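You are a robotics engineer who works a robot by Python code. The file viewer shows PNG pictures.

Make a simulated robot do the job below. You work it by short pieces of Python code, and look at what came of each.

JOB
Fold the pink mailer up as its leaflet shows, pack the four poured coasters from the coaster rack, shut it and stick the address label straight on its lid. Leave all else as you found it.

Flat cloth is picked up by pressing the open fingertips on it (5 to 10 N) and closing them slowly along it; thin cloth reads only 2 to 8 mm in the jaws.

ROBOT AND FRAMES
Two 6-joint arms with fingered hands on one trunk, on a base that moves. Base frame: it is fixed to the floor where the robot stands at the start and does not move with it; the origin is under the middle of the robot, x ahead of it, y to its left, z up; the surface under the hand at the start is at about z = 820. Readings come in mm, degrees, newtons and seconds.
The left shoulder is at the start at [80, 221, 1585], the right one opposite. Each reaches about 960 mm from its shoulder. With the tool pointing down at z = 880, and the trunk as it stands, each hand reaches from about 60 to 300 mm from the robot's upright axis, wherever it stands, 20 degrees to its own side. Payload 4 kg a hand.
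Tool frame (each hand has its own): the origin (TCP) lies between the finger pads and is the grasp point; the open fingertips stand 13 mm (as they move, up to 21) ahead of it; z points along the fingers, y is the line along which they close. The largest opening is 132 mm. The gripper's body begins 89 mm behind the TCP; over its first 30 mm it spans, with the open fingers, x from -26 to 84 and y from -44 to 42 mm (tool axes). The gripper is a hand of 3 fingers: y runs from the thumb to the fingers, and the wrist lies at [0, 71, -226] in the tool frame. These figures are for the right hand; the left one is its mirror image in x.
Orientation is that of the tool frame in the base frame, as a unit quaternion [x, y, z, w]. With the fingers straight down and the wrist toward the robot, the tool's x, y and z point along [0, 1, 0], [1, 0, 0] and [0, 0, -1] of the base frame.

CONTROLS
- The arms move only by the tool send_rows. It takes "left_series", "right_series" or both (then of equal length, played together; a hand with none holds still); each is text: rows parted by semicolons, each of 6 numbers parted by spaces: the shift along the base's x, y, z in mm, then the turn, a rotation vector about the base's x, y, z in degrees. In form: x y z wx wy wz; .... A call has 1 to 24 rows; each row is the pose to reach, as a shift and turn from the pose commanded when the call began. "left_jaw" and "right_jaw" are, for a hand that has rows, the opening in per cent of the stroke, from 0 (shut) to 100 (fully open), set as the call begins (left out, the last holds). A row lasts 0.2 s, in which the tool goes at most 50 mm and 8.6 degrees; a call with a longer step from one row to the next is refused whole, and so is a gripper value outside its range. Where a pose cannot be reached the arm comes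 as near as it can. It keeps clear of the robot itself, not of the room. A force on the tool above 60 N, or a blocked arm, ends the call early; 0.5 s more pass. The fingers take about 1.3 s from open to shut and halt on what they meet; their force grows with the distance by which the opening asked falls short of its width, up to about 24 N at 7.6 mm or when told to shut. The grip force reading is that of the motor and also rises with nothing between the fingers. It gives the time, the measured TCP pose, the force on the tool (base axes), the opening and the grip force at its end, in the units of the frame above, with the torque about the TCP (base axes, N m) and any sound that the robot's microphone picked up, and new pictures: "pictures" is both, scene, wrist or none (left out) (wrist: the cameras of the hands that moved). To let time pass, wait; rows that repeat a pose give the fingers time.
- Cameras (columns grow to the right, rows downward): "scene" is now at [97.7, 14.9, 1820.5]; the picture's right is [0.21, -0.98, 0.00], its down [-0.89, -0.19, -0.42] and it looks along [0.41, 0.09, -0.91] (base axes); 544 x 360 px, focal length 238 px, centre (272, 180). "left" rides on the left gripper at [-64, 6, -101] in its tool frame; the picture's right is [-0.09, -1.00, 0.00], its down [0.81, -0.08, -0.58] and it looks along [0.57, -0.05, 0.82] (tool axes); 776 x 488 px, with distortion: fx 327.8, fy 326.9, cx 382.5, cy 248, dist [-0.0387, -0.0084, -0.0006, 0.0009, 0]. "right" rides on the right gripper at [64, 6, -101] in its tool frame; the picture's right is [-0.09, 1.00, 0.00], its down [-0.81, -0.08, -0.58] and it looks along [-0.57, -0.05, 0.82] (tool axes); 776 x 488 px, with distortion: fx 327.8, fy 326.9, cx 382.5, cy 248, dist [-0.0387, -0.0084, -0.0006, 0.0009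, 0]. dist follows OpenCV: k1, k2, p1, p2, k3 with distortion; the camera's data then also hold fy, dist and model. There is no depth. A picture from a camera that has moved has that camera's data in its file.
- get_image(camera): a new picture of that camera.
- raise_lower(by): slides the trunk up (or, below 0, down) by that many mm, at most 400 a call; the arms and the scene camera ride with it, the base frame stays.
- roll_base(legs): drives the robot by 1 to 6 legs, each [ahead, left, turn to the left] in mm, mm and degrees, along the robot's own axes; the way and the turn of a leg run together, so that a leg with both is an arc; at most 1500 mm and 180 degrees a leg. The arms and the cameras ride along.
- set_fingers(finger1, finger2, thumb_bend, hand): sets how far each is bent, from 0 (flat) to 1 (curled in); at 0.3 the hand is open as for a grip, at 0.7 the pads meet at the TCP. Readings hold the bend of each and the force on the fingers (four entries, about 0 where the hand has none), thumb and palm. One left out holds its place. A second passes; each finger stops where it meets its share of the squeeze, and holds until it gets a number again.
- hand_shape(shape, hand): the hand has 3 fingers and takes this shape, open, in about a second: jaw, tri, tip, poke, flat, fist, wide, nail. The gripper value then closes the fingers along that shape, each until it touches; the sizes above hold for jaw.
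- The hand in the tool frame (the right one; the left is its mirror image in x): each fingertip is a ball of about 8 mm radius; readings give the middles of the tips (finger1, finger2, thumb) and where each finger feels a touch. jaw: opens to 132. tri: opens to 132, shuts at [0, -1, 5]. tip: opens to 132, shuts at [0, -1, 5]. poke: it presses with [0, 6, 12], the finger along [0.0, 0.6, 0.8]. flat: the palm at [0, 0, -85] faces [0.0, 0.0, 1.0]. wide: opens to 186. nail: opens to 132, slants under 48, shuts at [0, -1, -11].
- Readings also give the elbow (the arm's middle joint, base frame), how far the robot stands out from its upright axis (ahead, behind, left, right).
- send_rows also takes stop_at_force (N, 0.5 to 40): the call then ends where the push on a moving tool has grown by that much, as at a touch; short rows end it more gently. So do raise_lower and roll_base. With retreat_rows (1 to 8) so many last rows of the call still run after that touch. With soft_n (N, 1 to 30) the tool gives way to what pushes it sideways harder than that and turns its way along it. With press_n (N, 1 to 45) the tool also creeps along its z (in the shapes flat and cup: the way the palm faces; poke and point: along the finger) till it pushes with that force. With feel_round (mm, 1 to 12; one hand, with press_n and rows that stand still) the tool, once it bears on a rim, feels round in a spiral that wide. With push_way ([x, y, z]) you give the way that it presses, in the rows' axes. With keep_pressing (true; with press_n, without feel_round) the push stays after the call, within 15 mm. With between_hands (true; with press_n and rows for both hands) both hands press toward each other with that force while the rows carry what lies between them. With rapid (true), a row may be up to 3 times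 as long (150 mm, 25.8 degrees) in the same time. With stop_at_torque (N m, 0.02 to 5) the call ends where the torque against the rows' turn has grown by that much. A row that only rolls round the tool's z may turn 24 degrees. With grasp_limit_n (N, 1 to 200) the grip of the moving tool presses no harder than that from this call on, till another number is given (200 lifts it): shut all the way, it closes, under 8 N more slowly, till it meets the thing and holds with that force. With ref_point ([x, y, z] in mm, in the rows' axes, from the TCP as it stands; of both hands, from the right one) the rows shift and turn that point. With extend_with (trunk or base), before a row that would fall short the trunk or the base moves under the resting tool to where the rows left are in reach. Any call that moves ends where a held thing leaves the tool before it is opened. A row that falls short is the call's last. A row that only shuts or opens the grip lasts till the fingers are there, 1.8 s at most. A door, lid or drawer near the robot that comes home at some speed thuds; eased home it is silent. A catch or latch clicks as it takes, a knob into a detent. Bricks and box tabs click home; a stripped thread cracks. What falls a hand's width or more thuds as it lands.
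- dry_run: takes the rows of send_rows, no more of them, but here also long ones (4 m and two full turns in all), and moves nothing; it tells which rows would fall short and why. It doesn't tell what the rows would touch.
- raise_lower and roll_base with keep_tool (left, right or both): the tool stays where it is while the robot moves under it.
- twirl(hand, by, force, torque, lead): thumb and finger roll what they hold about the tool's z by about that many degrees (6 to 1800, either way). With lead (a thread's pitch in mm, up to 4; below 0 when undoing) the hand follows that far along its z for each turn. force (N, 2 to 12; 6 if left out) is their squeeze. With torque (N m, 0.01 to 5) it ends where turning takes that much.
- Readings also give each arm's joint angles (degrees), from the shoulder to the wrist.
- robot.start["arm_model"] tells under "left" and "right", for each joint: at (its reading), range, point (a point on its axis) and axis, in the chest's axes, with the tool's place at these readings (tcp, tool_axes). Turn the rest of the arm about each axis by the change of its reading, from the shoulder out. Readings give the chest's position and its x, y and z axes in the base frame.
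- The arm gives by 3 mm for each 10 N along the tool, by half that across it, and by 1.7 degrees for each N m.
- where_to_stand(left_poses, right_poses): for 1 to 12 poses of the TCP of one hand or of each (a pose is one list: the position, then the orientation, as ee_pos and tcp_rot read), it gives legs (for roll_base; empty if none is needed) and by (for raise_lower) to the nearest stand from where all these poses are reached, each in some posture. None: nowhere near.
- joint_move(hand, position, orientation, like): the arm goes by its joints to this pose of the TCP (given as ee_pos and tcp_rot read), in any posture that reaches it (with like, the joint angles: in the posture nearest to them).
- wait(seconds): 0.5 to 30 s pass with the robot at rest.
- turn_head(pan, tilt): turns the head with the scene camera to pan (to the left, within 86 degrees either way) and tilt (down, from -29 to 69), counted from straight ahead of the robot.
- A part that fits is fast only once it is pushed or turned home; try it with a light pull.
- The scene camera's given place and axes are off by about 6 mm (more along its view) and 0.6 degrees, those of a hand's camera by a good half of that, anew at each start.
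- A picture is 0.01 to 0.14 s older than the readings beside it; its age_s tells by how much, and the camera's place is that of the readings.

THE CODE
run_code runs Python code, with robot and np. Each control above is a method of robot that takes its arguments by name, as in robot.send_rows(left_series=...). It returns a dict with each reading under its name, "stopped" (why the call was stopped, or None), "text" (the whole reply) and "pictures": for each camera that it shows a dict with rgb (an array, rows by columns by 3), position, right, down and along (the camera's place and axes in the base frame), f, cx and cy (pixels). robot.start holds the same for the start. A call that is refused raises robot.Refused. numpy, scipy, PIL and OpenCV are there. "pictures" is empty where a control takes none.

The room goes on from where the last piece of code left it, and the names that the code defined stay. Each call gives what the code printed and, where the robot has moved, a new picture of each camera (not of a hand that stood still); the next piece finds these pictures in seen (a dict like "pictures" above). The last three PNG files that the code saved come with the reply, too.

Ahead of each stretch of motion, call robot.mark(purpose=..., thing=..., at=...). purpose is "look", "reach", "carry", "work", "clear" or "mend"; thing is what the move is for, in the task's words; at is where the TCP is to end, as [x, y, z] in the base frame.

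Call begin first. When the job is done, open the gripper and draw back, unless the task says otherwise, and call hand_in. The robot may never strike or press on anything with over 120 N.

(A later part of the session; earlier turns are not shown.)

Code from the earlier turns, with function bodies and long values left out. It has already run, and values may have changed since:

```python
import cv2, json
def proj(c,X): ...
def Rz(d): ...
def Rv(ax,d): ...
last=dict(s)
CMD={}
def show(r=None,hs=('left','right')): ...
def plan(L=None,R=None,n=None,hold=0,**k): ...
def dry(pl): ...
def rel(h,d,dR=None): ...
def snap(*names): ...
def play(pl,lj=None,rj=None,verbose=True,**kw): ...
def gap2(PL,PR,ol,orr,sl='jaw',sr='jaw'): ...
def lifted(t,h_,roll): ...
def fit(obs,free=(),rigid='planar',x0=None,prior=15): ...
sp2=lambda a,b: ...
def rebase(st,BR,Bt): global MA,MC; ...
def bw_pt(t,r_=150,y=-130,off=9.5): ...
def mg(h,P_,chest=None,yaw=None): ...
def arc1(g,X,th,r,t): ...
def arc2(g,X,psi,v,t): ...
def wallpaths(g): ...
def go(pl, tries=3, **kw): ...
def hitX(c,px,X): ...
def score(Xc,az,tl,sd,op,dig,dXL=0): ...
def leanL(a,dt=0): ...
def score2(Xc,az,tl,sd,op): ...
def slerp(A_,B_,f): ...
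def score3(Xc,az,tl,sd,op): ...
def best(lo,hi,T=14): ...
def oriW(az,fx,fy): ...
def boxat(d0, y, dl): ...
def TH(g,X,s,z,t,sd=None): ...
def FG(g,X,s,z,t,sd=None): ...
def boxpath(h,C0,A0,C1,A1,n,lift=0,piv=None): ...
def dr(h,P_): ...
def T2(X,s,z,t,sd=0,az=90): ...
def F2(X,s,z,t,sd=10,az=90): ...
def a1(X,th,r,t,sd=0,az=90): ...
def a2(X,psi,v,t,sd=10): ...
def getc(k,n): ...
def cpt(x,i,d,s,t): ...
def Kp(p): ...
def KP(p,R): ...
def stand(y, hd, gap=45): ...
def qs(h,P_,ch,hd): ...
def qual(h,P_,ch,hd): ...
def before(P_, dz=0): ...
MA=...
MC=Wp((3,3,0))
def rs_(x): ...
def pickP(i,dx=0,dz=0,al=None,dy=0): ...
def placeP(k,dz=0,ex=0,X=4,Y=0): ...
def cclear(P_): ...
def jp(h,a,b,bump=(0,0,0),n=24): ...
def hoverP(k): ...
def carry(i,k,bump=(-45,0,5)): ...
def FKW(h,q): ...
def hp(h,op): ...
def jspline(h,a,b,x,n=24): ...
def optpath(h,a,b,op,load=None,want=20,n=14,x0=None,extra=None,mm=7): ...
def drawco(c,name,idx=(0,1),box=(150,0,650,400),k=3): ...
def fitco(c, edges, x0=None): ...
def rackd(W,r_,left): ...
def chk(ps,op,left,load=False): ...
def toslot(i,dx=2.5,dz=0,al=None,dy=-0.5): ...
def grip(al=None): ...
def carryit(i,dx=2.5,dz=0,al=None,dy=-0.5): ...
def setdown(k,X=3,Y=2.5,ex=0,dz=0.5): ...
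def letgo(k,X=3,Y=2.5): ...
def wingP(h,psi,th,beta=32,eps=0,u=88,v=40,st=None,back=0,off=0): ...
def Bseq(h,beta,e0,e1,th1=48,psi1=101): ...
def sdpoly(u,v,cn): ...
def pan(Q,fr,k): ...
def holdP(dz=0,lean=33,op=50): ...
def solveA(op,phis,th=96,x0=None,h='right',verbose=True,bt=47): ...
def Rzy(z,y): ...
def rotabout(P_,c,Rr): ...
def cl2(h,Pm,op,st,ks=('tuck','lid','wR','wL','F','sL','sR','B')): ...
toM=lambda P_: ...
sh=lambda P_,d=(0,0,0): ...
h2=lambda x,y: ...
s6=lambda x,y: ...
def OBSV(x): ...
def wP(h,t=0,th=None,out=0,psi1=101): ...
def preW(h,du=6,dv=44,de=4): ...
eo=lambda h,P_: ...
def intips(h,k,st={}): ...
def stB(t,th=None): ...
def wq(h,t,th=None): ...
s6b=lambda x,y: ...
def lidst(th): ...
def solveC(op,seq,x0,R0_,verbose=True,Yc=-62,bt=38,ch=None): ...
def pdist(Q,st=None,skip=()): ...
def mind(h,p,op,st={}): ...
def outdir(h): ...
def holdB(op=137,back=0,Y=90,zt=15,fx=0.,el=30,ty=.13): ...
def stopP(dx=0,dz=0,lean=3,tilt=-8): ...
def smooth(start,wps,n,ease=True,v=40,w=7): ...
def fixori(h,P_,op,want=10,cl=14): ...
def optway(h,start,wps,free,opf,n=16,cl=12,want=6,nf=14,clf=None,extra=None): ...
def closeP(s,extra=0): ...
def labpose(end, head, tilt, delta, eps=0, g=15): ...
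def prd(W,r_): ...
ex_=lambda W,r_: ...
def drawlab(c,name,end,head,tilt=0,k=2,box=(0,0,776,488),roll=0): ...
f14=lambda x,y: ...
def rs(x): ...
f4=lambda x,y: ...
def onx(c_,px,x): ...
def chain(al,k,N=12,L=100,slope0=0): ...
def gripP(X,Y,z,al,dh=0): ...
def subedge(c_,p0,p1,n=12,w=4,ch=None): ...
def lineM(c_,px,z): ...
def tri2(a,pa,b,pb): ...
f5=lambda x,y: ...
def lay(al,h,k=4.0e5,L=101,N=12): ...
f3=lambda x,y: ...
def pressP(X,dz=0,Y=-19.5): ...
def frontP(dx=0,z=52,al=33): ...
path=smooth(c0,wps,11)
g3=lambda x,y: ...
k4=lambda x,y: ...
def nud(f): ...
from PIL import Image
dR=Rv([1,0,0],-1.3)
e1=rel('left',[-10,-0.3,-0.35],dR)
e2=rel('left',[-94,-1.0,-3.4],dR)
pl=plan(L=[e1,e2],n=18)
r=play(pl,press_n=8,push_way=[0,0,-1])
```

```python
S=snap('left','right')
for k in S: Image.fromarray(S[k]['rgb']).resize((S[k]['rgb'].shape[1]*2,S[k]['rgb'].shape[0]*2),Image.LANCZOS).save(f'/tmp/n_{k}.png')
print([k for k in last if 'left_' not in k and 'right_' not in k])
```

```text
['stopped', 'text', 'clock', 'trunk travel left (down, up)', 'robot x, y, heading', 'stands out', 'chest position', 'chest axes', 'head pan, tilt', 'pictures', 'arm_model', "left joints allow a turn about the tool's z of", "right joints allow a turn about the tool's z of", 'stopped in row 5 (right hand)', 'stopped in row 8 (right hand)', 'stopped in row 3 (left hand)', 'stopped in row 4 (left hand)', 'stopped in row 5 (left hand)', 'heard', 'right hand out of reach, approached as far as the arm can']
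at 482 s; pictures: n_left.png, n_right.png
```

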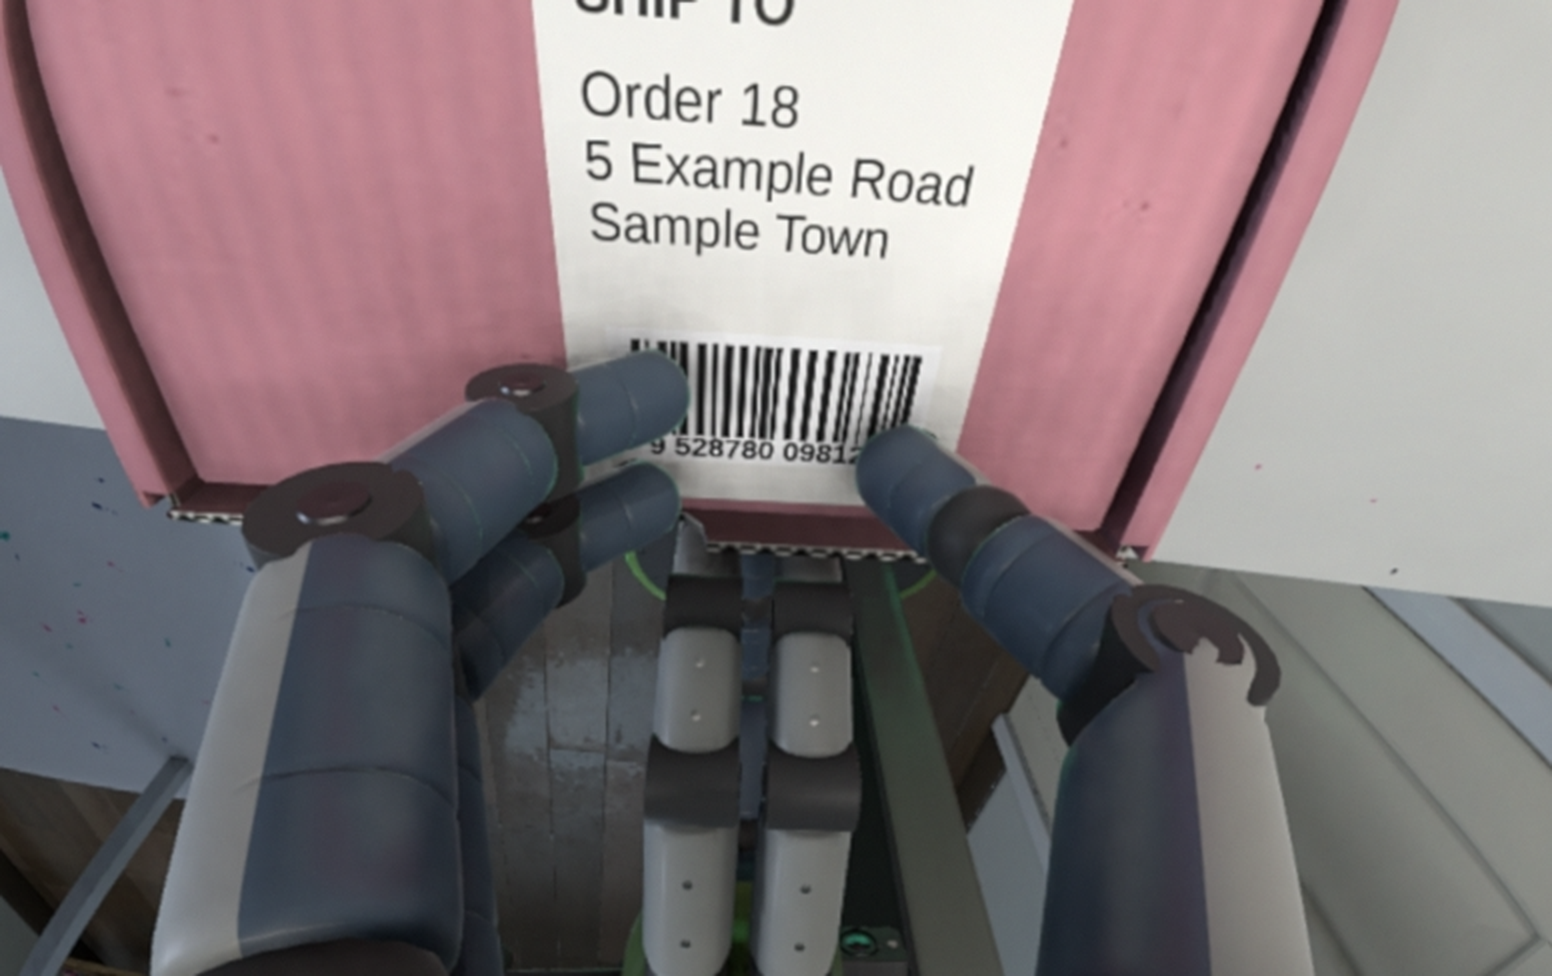

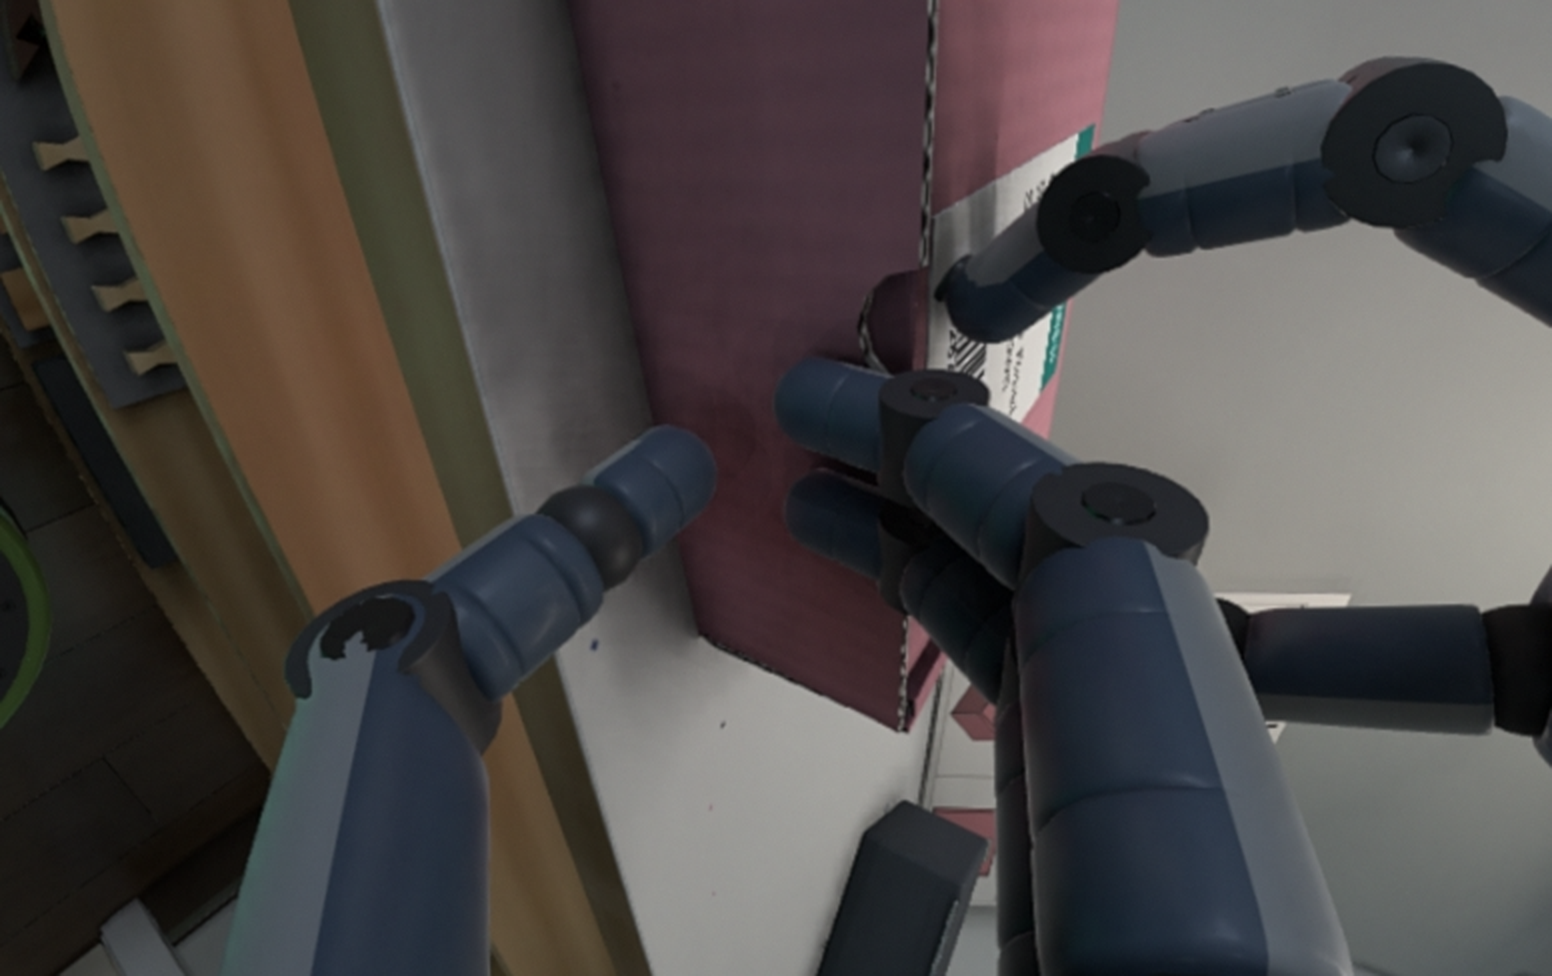

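```python
ch=np.array(last['chest position']);hd=0
print(ch,last['robot x, y, heading'])
L1=rel('left',[1,0,22]);L2=rel('left',[6,4,60]);L3=rel('left',[10,45,150]);L4=rel('left',[5,95,195])
R1=rel('right',[-14,0,3]);R2=rel('right',[-38,-8,30]);R3=rel('right',[-62,-60,95],Rv([0,1,0],10));R4=rel('right',[-75,-130,150],Rv([0,1,0],22))
for P_ in (L1,L2,L3,L4): print('L',toM(P_)[0],round(qual('left',P_,ch,hd),1),qs('left',P_,ch,hd)[0])
for P_ in (R1,R2,R3,R4): print('R',toM(P_)[0],round(qual('right',P_,ch,hd),1),qs('right',P_,ch,hd)[0])
pL=smooth(CMD['left'],[L1,L2,L3,L4],14);pR=smooth(CMD['right'],[R1,R2,R3,R4],14)
for i,(a,b) in enumerate(zip(pL,pR)):
    o=min(132,32+max(0,i-4)*28);o2=min(132,11+max(0,i-4)*28)
    print(i,toM(a)[0],toM(b)[0],gap2(a,b,o,o2))
dry({'left':pL,'right':pR})
```

```text
[  88.4  282.3 1579.4] [86.3, 278.8, -0.0]
L [-46.7 -21.   98.9] 25.4 [-20.6  -5.5   0.   92.   40.5 -77.1  96.5]
L [-41.7 -17.  136.9] 25.2 [-19.8  -5.6   0.   98.5  39.9 -82.5 100. ]
L [-37.7  24.  226.9] 16.6 [-13.   -5.1   0.  113.   41.2 -98.4 104.7]
L [-42.7  74.  271.9] 5.6 [  -4.5   -4.3    0.   120.    44.2 -109.4  104.2]
R [-106.   -23.    46.4] 39.3 [-67.7  -9.    0.   78.9 -17.7 -66.1  80.5]
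R [-130.   -31.    73.4] 35.0 [-72.  -12.8   0.   87.2 -17.4 -71.7  83.3]
R [-154.   -83.   138.4] 29.8 [-66.9 -23.4   0.  110.6  -6.6 -85.2  73.4]
R [-167.  -153.   193.4] 16.1 [-50.  -32.3   0.  128.3   4.3 -98.9  56.7]
0 [-47.4 -21.1  87.1] [-102.3  -22.9   45.2] (24, 'f_dist', 'f_dist')
1 [-46.6 -21.   99.8] [-113.2  -23.8   50.6] (37, 'f_dist', 'f_dist')
2 [-44.9 -20.1 114.6] [-123.2  -26.8   61.8] (50, 'f_dist', 'f_dist')
3 [-42.5 -18.  131.3] [-131.8  -32.5   76.7] (63, 'f_dist', 'f_dist')
4 [-40.1 -14.2 149.6] [-139.1  -41.    92.3] (76, 'f_dist', 'f_dist')
5 [-38.4  -8.5 168.7] [-145.   -52.3  107.6] (77, 't_dist', 'f_dist')
6 [-37.4  -0.7 187.8] [-149.7  -65.7  122.2] (72, 't_dist', 'f_dist')
7 [-37.1   9.  205.9] [-153.4  -80.3  136. ] (64, 't_dist', 'f_dist')
8 [-37.5  20.2 222.2] [-156.6  -95.1  148.8] (59, 't_dist', 'f_dist')
9 [-38.3  32.3 236.2] [-159.5 -109.5  160.4] (71, 't_dist', 'f_dist')
10 [-39.5  44.6 247.9] [-161.9 -122.8  170.8] (89, 't_dist', 'f_dist')
11 [-40.7  56.  257.6] [-164.  -134.7  179.8] (109, 't_dist', 'f_dist')
12 [-41.8  65.9 265.6] [-165.7 -144.9  187.4] (126, 't_dist', 'f_dist')
13 [-42.7  74.  271.9] [-167.  -153.   193.4] (141, 't_dist', 'f_dist')
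every row is in reach
left fingertips at the last pose, as now bent (base frame): [[511.0, 422.0, 1089.0], [488.0, 426.0, 1088.0], [493.0, 376.0, 1090.0]]
right fingertips at the last pose, as now bent (base frame): [[364.0, 201.0, 1019.0], [361.0, 177.0, 1019.0], [339.0, 192.0, 1004.0]]
at 482 s; pictures: scene
```

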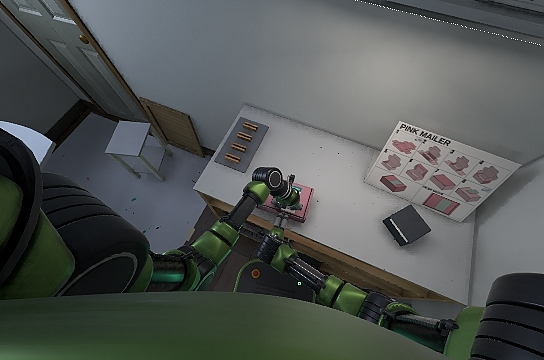

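```python
L3=rel('left',[14,40,130]);L4=rel('left',[20,95,170])
R3=rel('right',[-58,-60,90],Rv([0,1,0],8));R4=rel('right',[-66,-140,135],Rv([0,1,0],16))
pL=smooth(CMD['left'],[L1,L2,L3,L4],13);pR=smooth(CMD['right'],[R1,R2,R3,R4],13)
print([round(qual('left',p,ch,hd)) for p in pL],[round(qual('right',p,ch,hd)) for p in pR])
print(toM(pL[3])[0],toM(pR[3])[0])
robot.mark(purpose='clear',thing='pink mailer',at=[float(x) for x in L4[0]])
r=play({'left':pL[:4],'right':pR[:4]},verbose=False)
if not r['stopped']:
    r=play({'left':pL[4:],'right':pR[4:]},lj=72,rj=72,verbose=False)
show(r)
```

```text
[25, 25, 25, 25, 25, 24, 24, 21, 18, 15, 12, 10, 9] [40, 38, 36, 35, 35, 35, 33, 31, 29, 28, 25, 23, 21]
[-42.4 -18.  131.8] [-133.8  -34.6   80.9]
t 486.1 stopped: None
  left W [ 509.9  400.4 1069. ] M [-29.   75.3 246.7] err [-1.2  1.5 -0.2] 0.4deg F [-0.   0.4 -0.1] open 134.2 grip 0.0 [0.0, 0.1, 0.1, 0.0, 0.0, 0.0]
     tipsM [array([-15.9, 149.9, 240.9]), array([-39. , 150.9, 240.2]), array([-30.3,  -0.6, 243.7])] q [  -5.   -4.    0.  115.   43. -107.  101.]
  right W [ 357.4  180.1 1000.1] M [-157.1 -160.   177.8] err [ 1.3  2.8 -0.6] 0.3deg F [-0.3  0.9 -0.5] open 132.3 grip 0.0 [0.0, 0.0, 0.0, 0.1, 0.0, 0.0]
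     tipsM [array([ -97.3, -147.3,  223.4]), array([ -97.1, -171.8,  223.2]), array([-211.7, -160.5,  125.4])] q [-54. -34.   0. 125.  -1. -91.  60.]
   ["left joints allow a turn about the tool's z of: [10.0, -70.0]", "right joints allow a turn about the tool's z of: [80.0, -50.0]"]
at 486 s; pictures: scene, right, left
```

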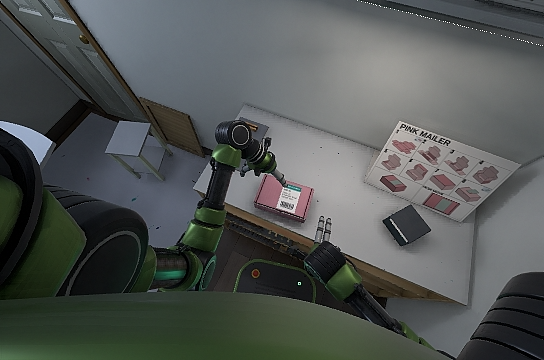

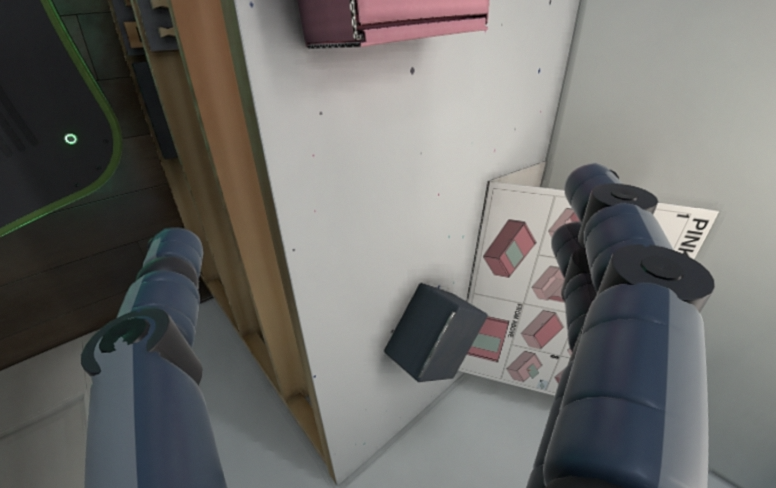

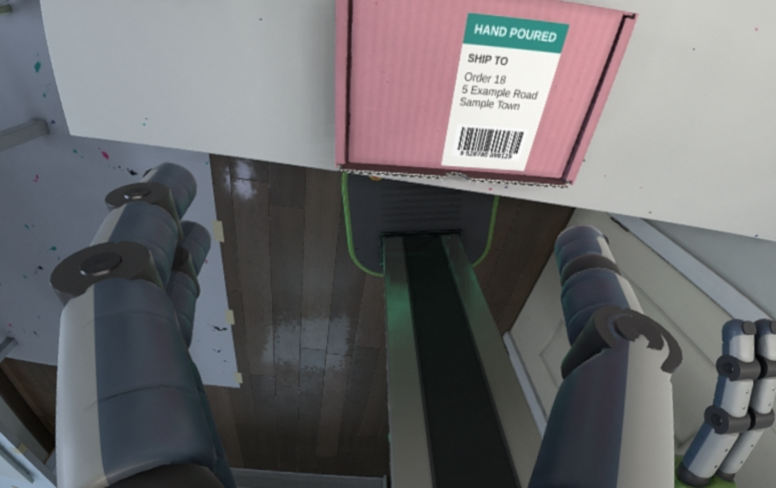

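```python
S=snap('scene','left','right')
c=S['left']
# rectified top view of the lid
from scipy.ndimage import map_coordinates
k=5
Xs=np.arange(90,-90,-1/k);Ys=np.arange(130,-130,-1/k)
XX,YY=np.meshgrid(Xs,Ys,indexing='ij');ZZ=69.8-(67.5-XX)*np.sin(np.radians(2))
W=MC+np.stack([XX,YY,ZZ],-1).reshape(-1,3)@Rz(MA).T
uv=proj(c,W)
im=np.stack([map_coordinates(c['rgb'][...,i].astype(float),[uv[:,1],uv[:,0]],order=1).reshape(XX.shape) for i in range(3)],-1)
Image.fromarray(im.astype(np.uint8)).save('/tmp/top.png')
cc=dict(rgb=im)
def ang(p0,p1,ch=(0,1,0)):
    q=subedge(cc,p0,p1,n=14,w=14,ch=ch);m=q.mean(0);d=np.linalg.svd(q-m)[2][0];a=(np.degrees(np.arctan2(d[1],d[0]))+45)%90-45
    return round(90-m[1]/k,1),round(130-m[0]/k,1),round(a,2),round(((q-m)@[-d[1],d[0]]).std()/k,2)
globals()['ang_']=ang
a=Image.fromarray(robot.start['pictures']['scene']['rgb']).resize((1088,720),Image.LANCZOS);b=Image.fromarray(S['scene']['rgb']).resize((1088,720),Image.LANCZOS)
o=Image.new('RGB',(1088,1440));o.paste(a,(0,0));o.paste(b,(0,720));o.save('/tmp/cmp.png')
Image.fromarray(S['right']['rgb']).crop((280,0,520,90)).resize((1440,540),Image.BICUBIC).save('/tmp/side.png')
```

```text
at 486 s; pictures: top.png, cmp.png, side.png
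```

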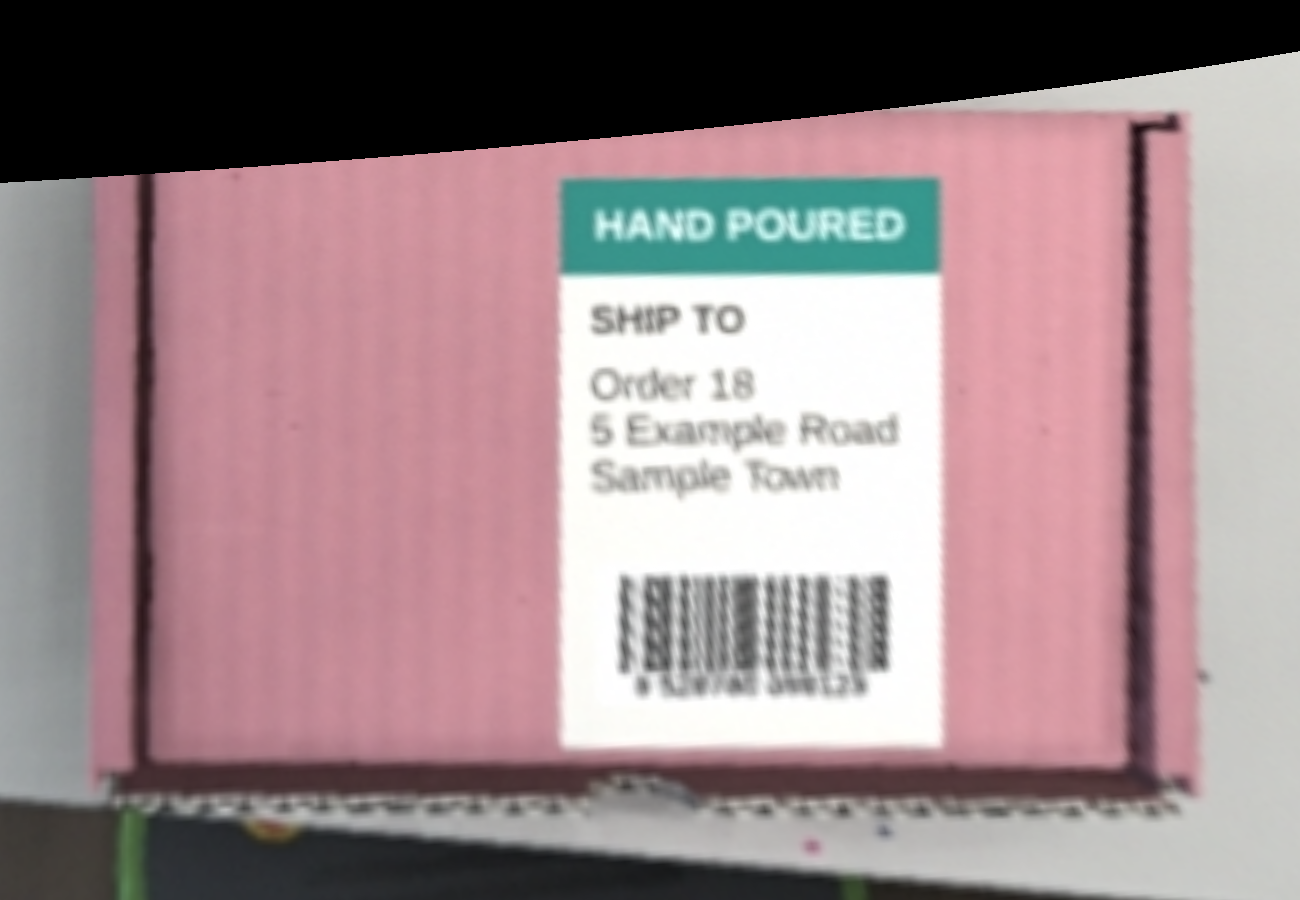

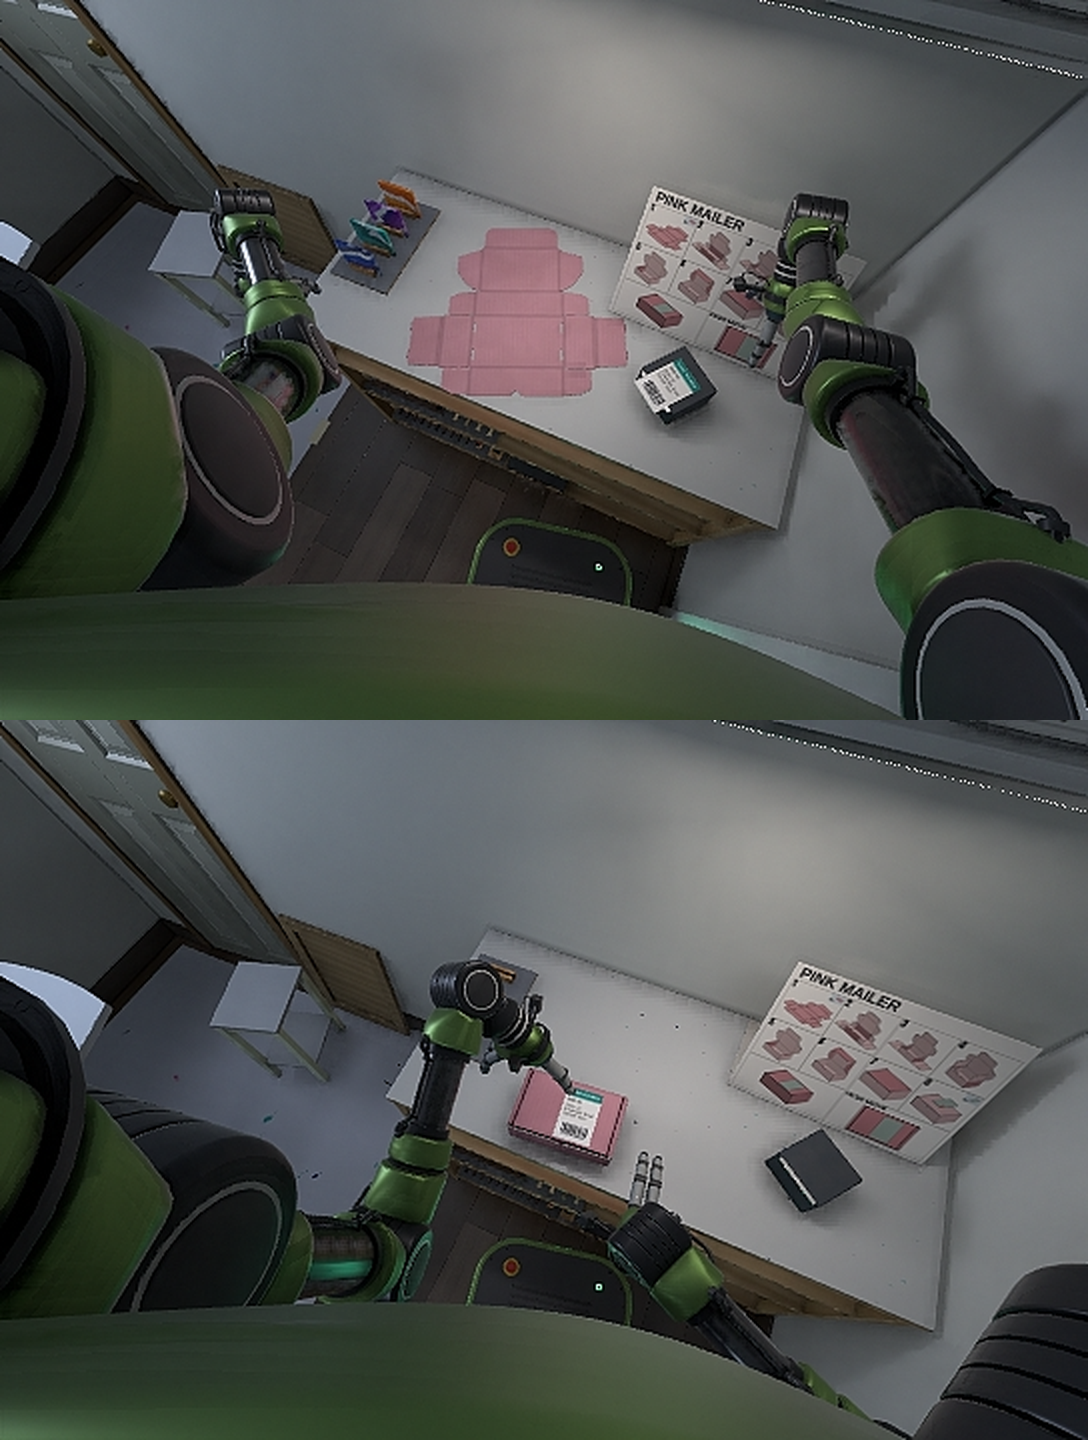

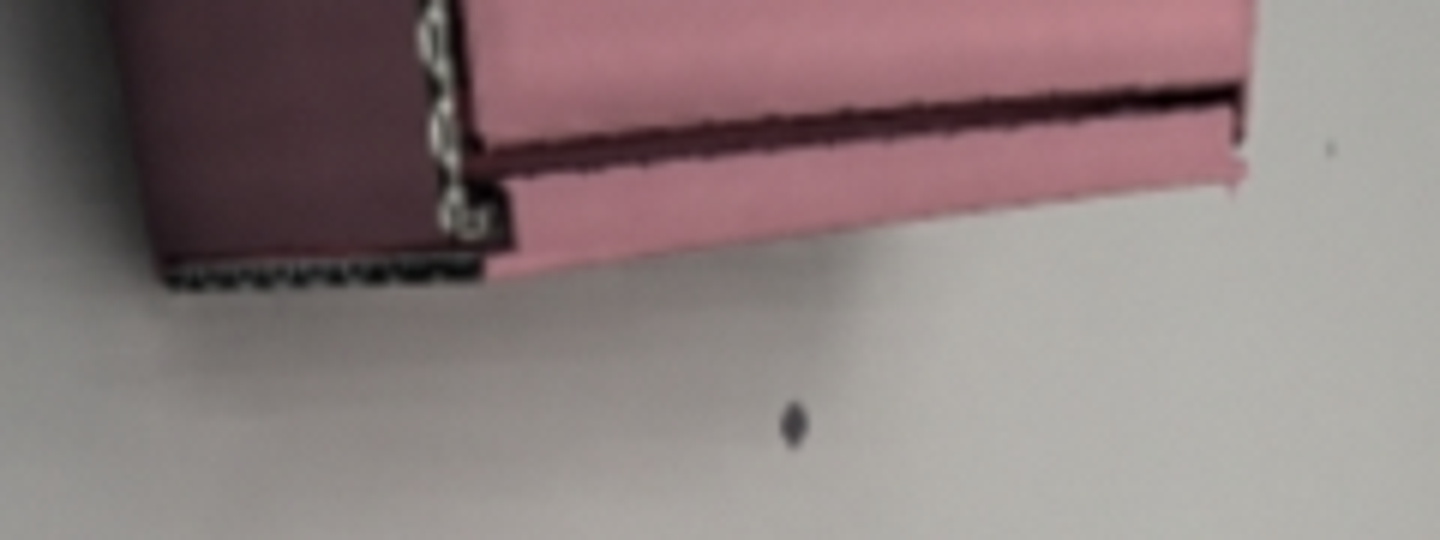

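```python
print('label L',ang_((561,300),(561,730)),'label R',ang_((941,300),(942,730)))
print('label near',ang_((580,747),(925,747)),'lid near',ang_((180,763),(1100,768),ch=(1,0,0)))
print('lid L',ang_((157,200),(153,740),ch=(1,0,0)),'lid R',ang_((1126,150),(1124,740),ch=(1,0,0)))
r=robot.wait(seconds=5);print([l for l in r['text'].split('\n') if 'heard' in l])
S2=snap('left','right')
for k_ in S2:
    d=np.abs(cv2.GaussianBlur(S2[k_]['rgb'].astype(float),(0,0),1.5)-cv2.GaussianBlur(S[k_]['rgb'].astype(float),(0,0),1.5)).mean(2)
    print(k_,'max diff in the box region',d[:190,330:640].max().round(1) if k_=='left' else d[:55,295:495].max().round(1))
Image.fromarray(S2['left']['rgb']).crop((300,0,680,220)).resize((1520,880),Image.BICUBIC).save('/tmp/final.png')
```

```text
label L (np.float64(-13.0), np.float64(18.1), np.float64(-0.47), np.float64(0.35)) label R (np.float64(-13.0), np.float64(-58.1), np.float64(0.12), np.float64(0.25))
label near (np.float64(-59.3), np.float64(-20.5), np.float64(0.04), np.float64(0.38)) lid near (np.float64(-63.0), np.float64(2.0), np.float64(0.36), np.float64(0.41))
lid L (np.float64(-4.0), np.float64(99.7), np.float64(0.53), np.float64(0.36)) lid R (np.float64(1.0), np.float64(-95.7), np.float64(0.13), np.float64(0.27))
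[]
left max diff in the box region 24.3
right max diff in the box region 40.3
at 491 s; pictures: scene, final.png
```

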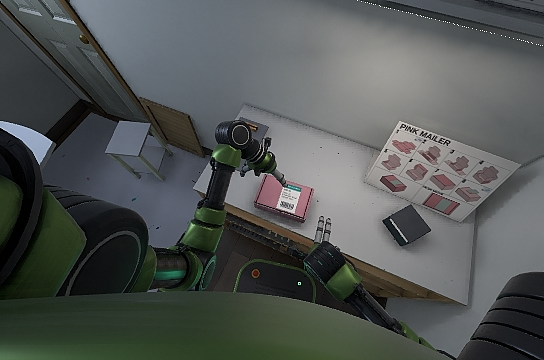

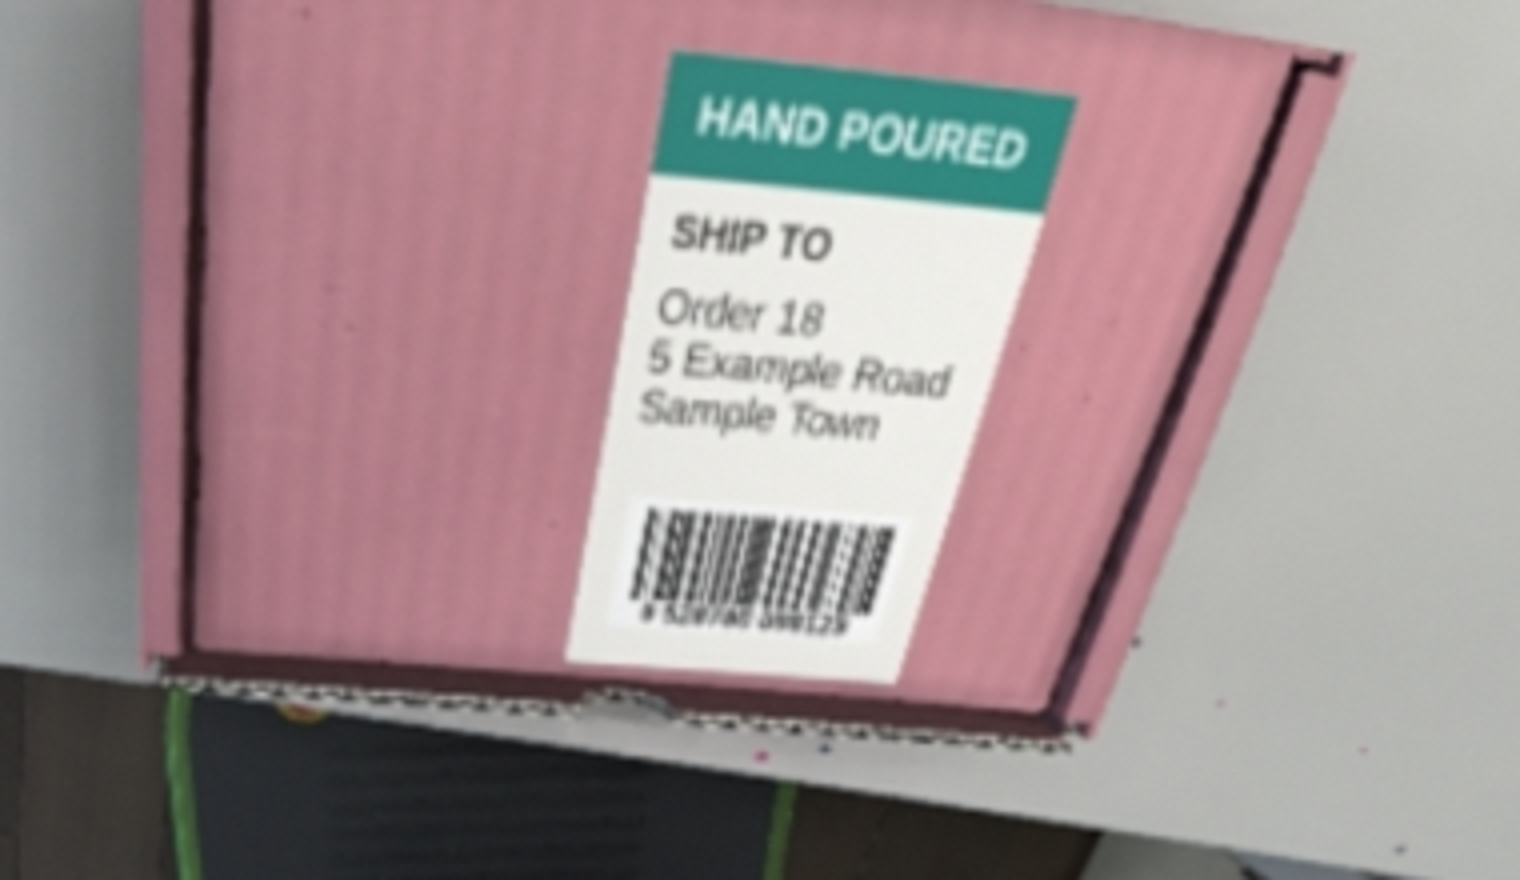

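```python
for k_,box in (('left',(330,0,640,190)),('right',(295,0,495,55))):
    A=cv2.cvtColor(S[k_]['rgb'].astype(np.uint8),cv2.COLOR_RGB2GRAY);B=cv2.cvtColor(S2[k_]['rgb'].astype(np.uint8),cv2.COLOR_RGB2GRAY)
    B2=np.clip(B*(A.mean()/B.mean()),0,255).astype(np.uint8)
    p=cv2.goodFeaturesToTrack(A,300,0.02,6);q,st,_=cv2.calcOpticalFlowPyrLK(A,B2,p,None,winSize=(15,15));p=p[:,0];d=q[:,0]-p
    inb=(p[:,0]>box[0])&(p[:,0]<box[2])&(p[:,1]<box[3])
    print(k_,'gain',round(B.mean()/A.mean(),3),'box n',inb.sum(),'shift',np.median(d[inb],0).round(2),'spread',np.abs(d[inb]-np.median(d[inb],0)).max(0).round(2),'rest',np.median(d[~inb],0).round(2))
```

```text
left gain 0.901 box n 135 shift [ 0. -0.] spread [0.2 0.1] rest [-0.  0.]
right gain 1.135 box n 21 shift [0.9 0.9] spread [1.5 0.3] rest [0.1 0.2]
at 491 s; pictures: none, as the robot has not moved
```

Request:
hand_in()

```text
Handed in.
```

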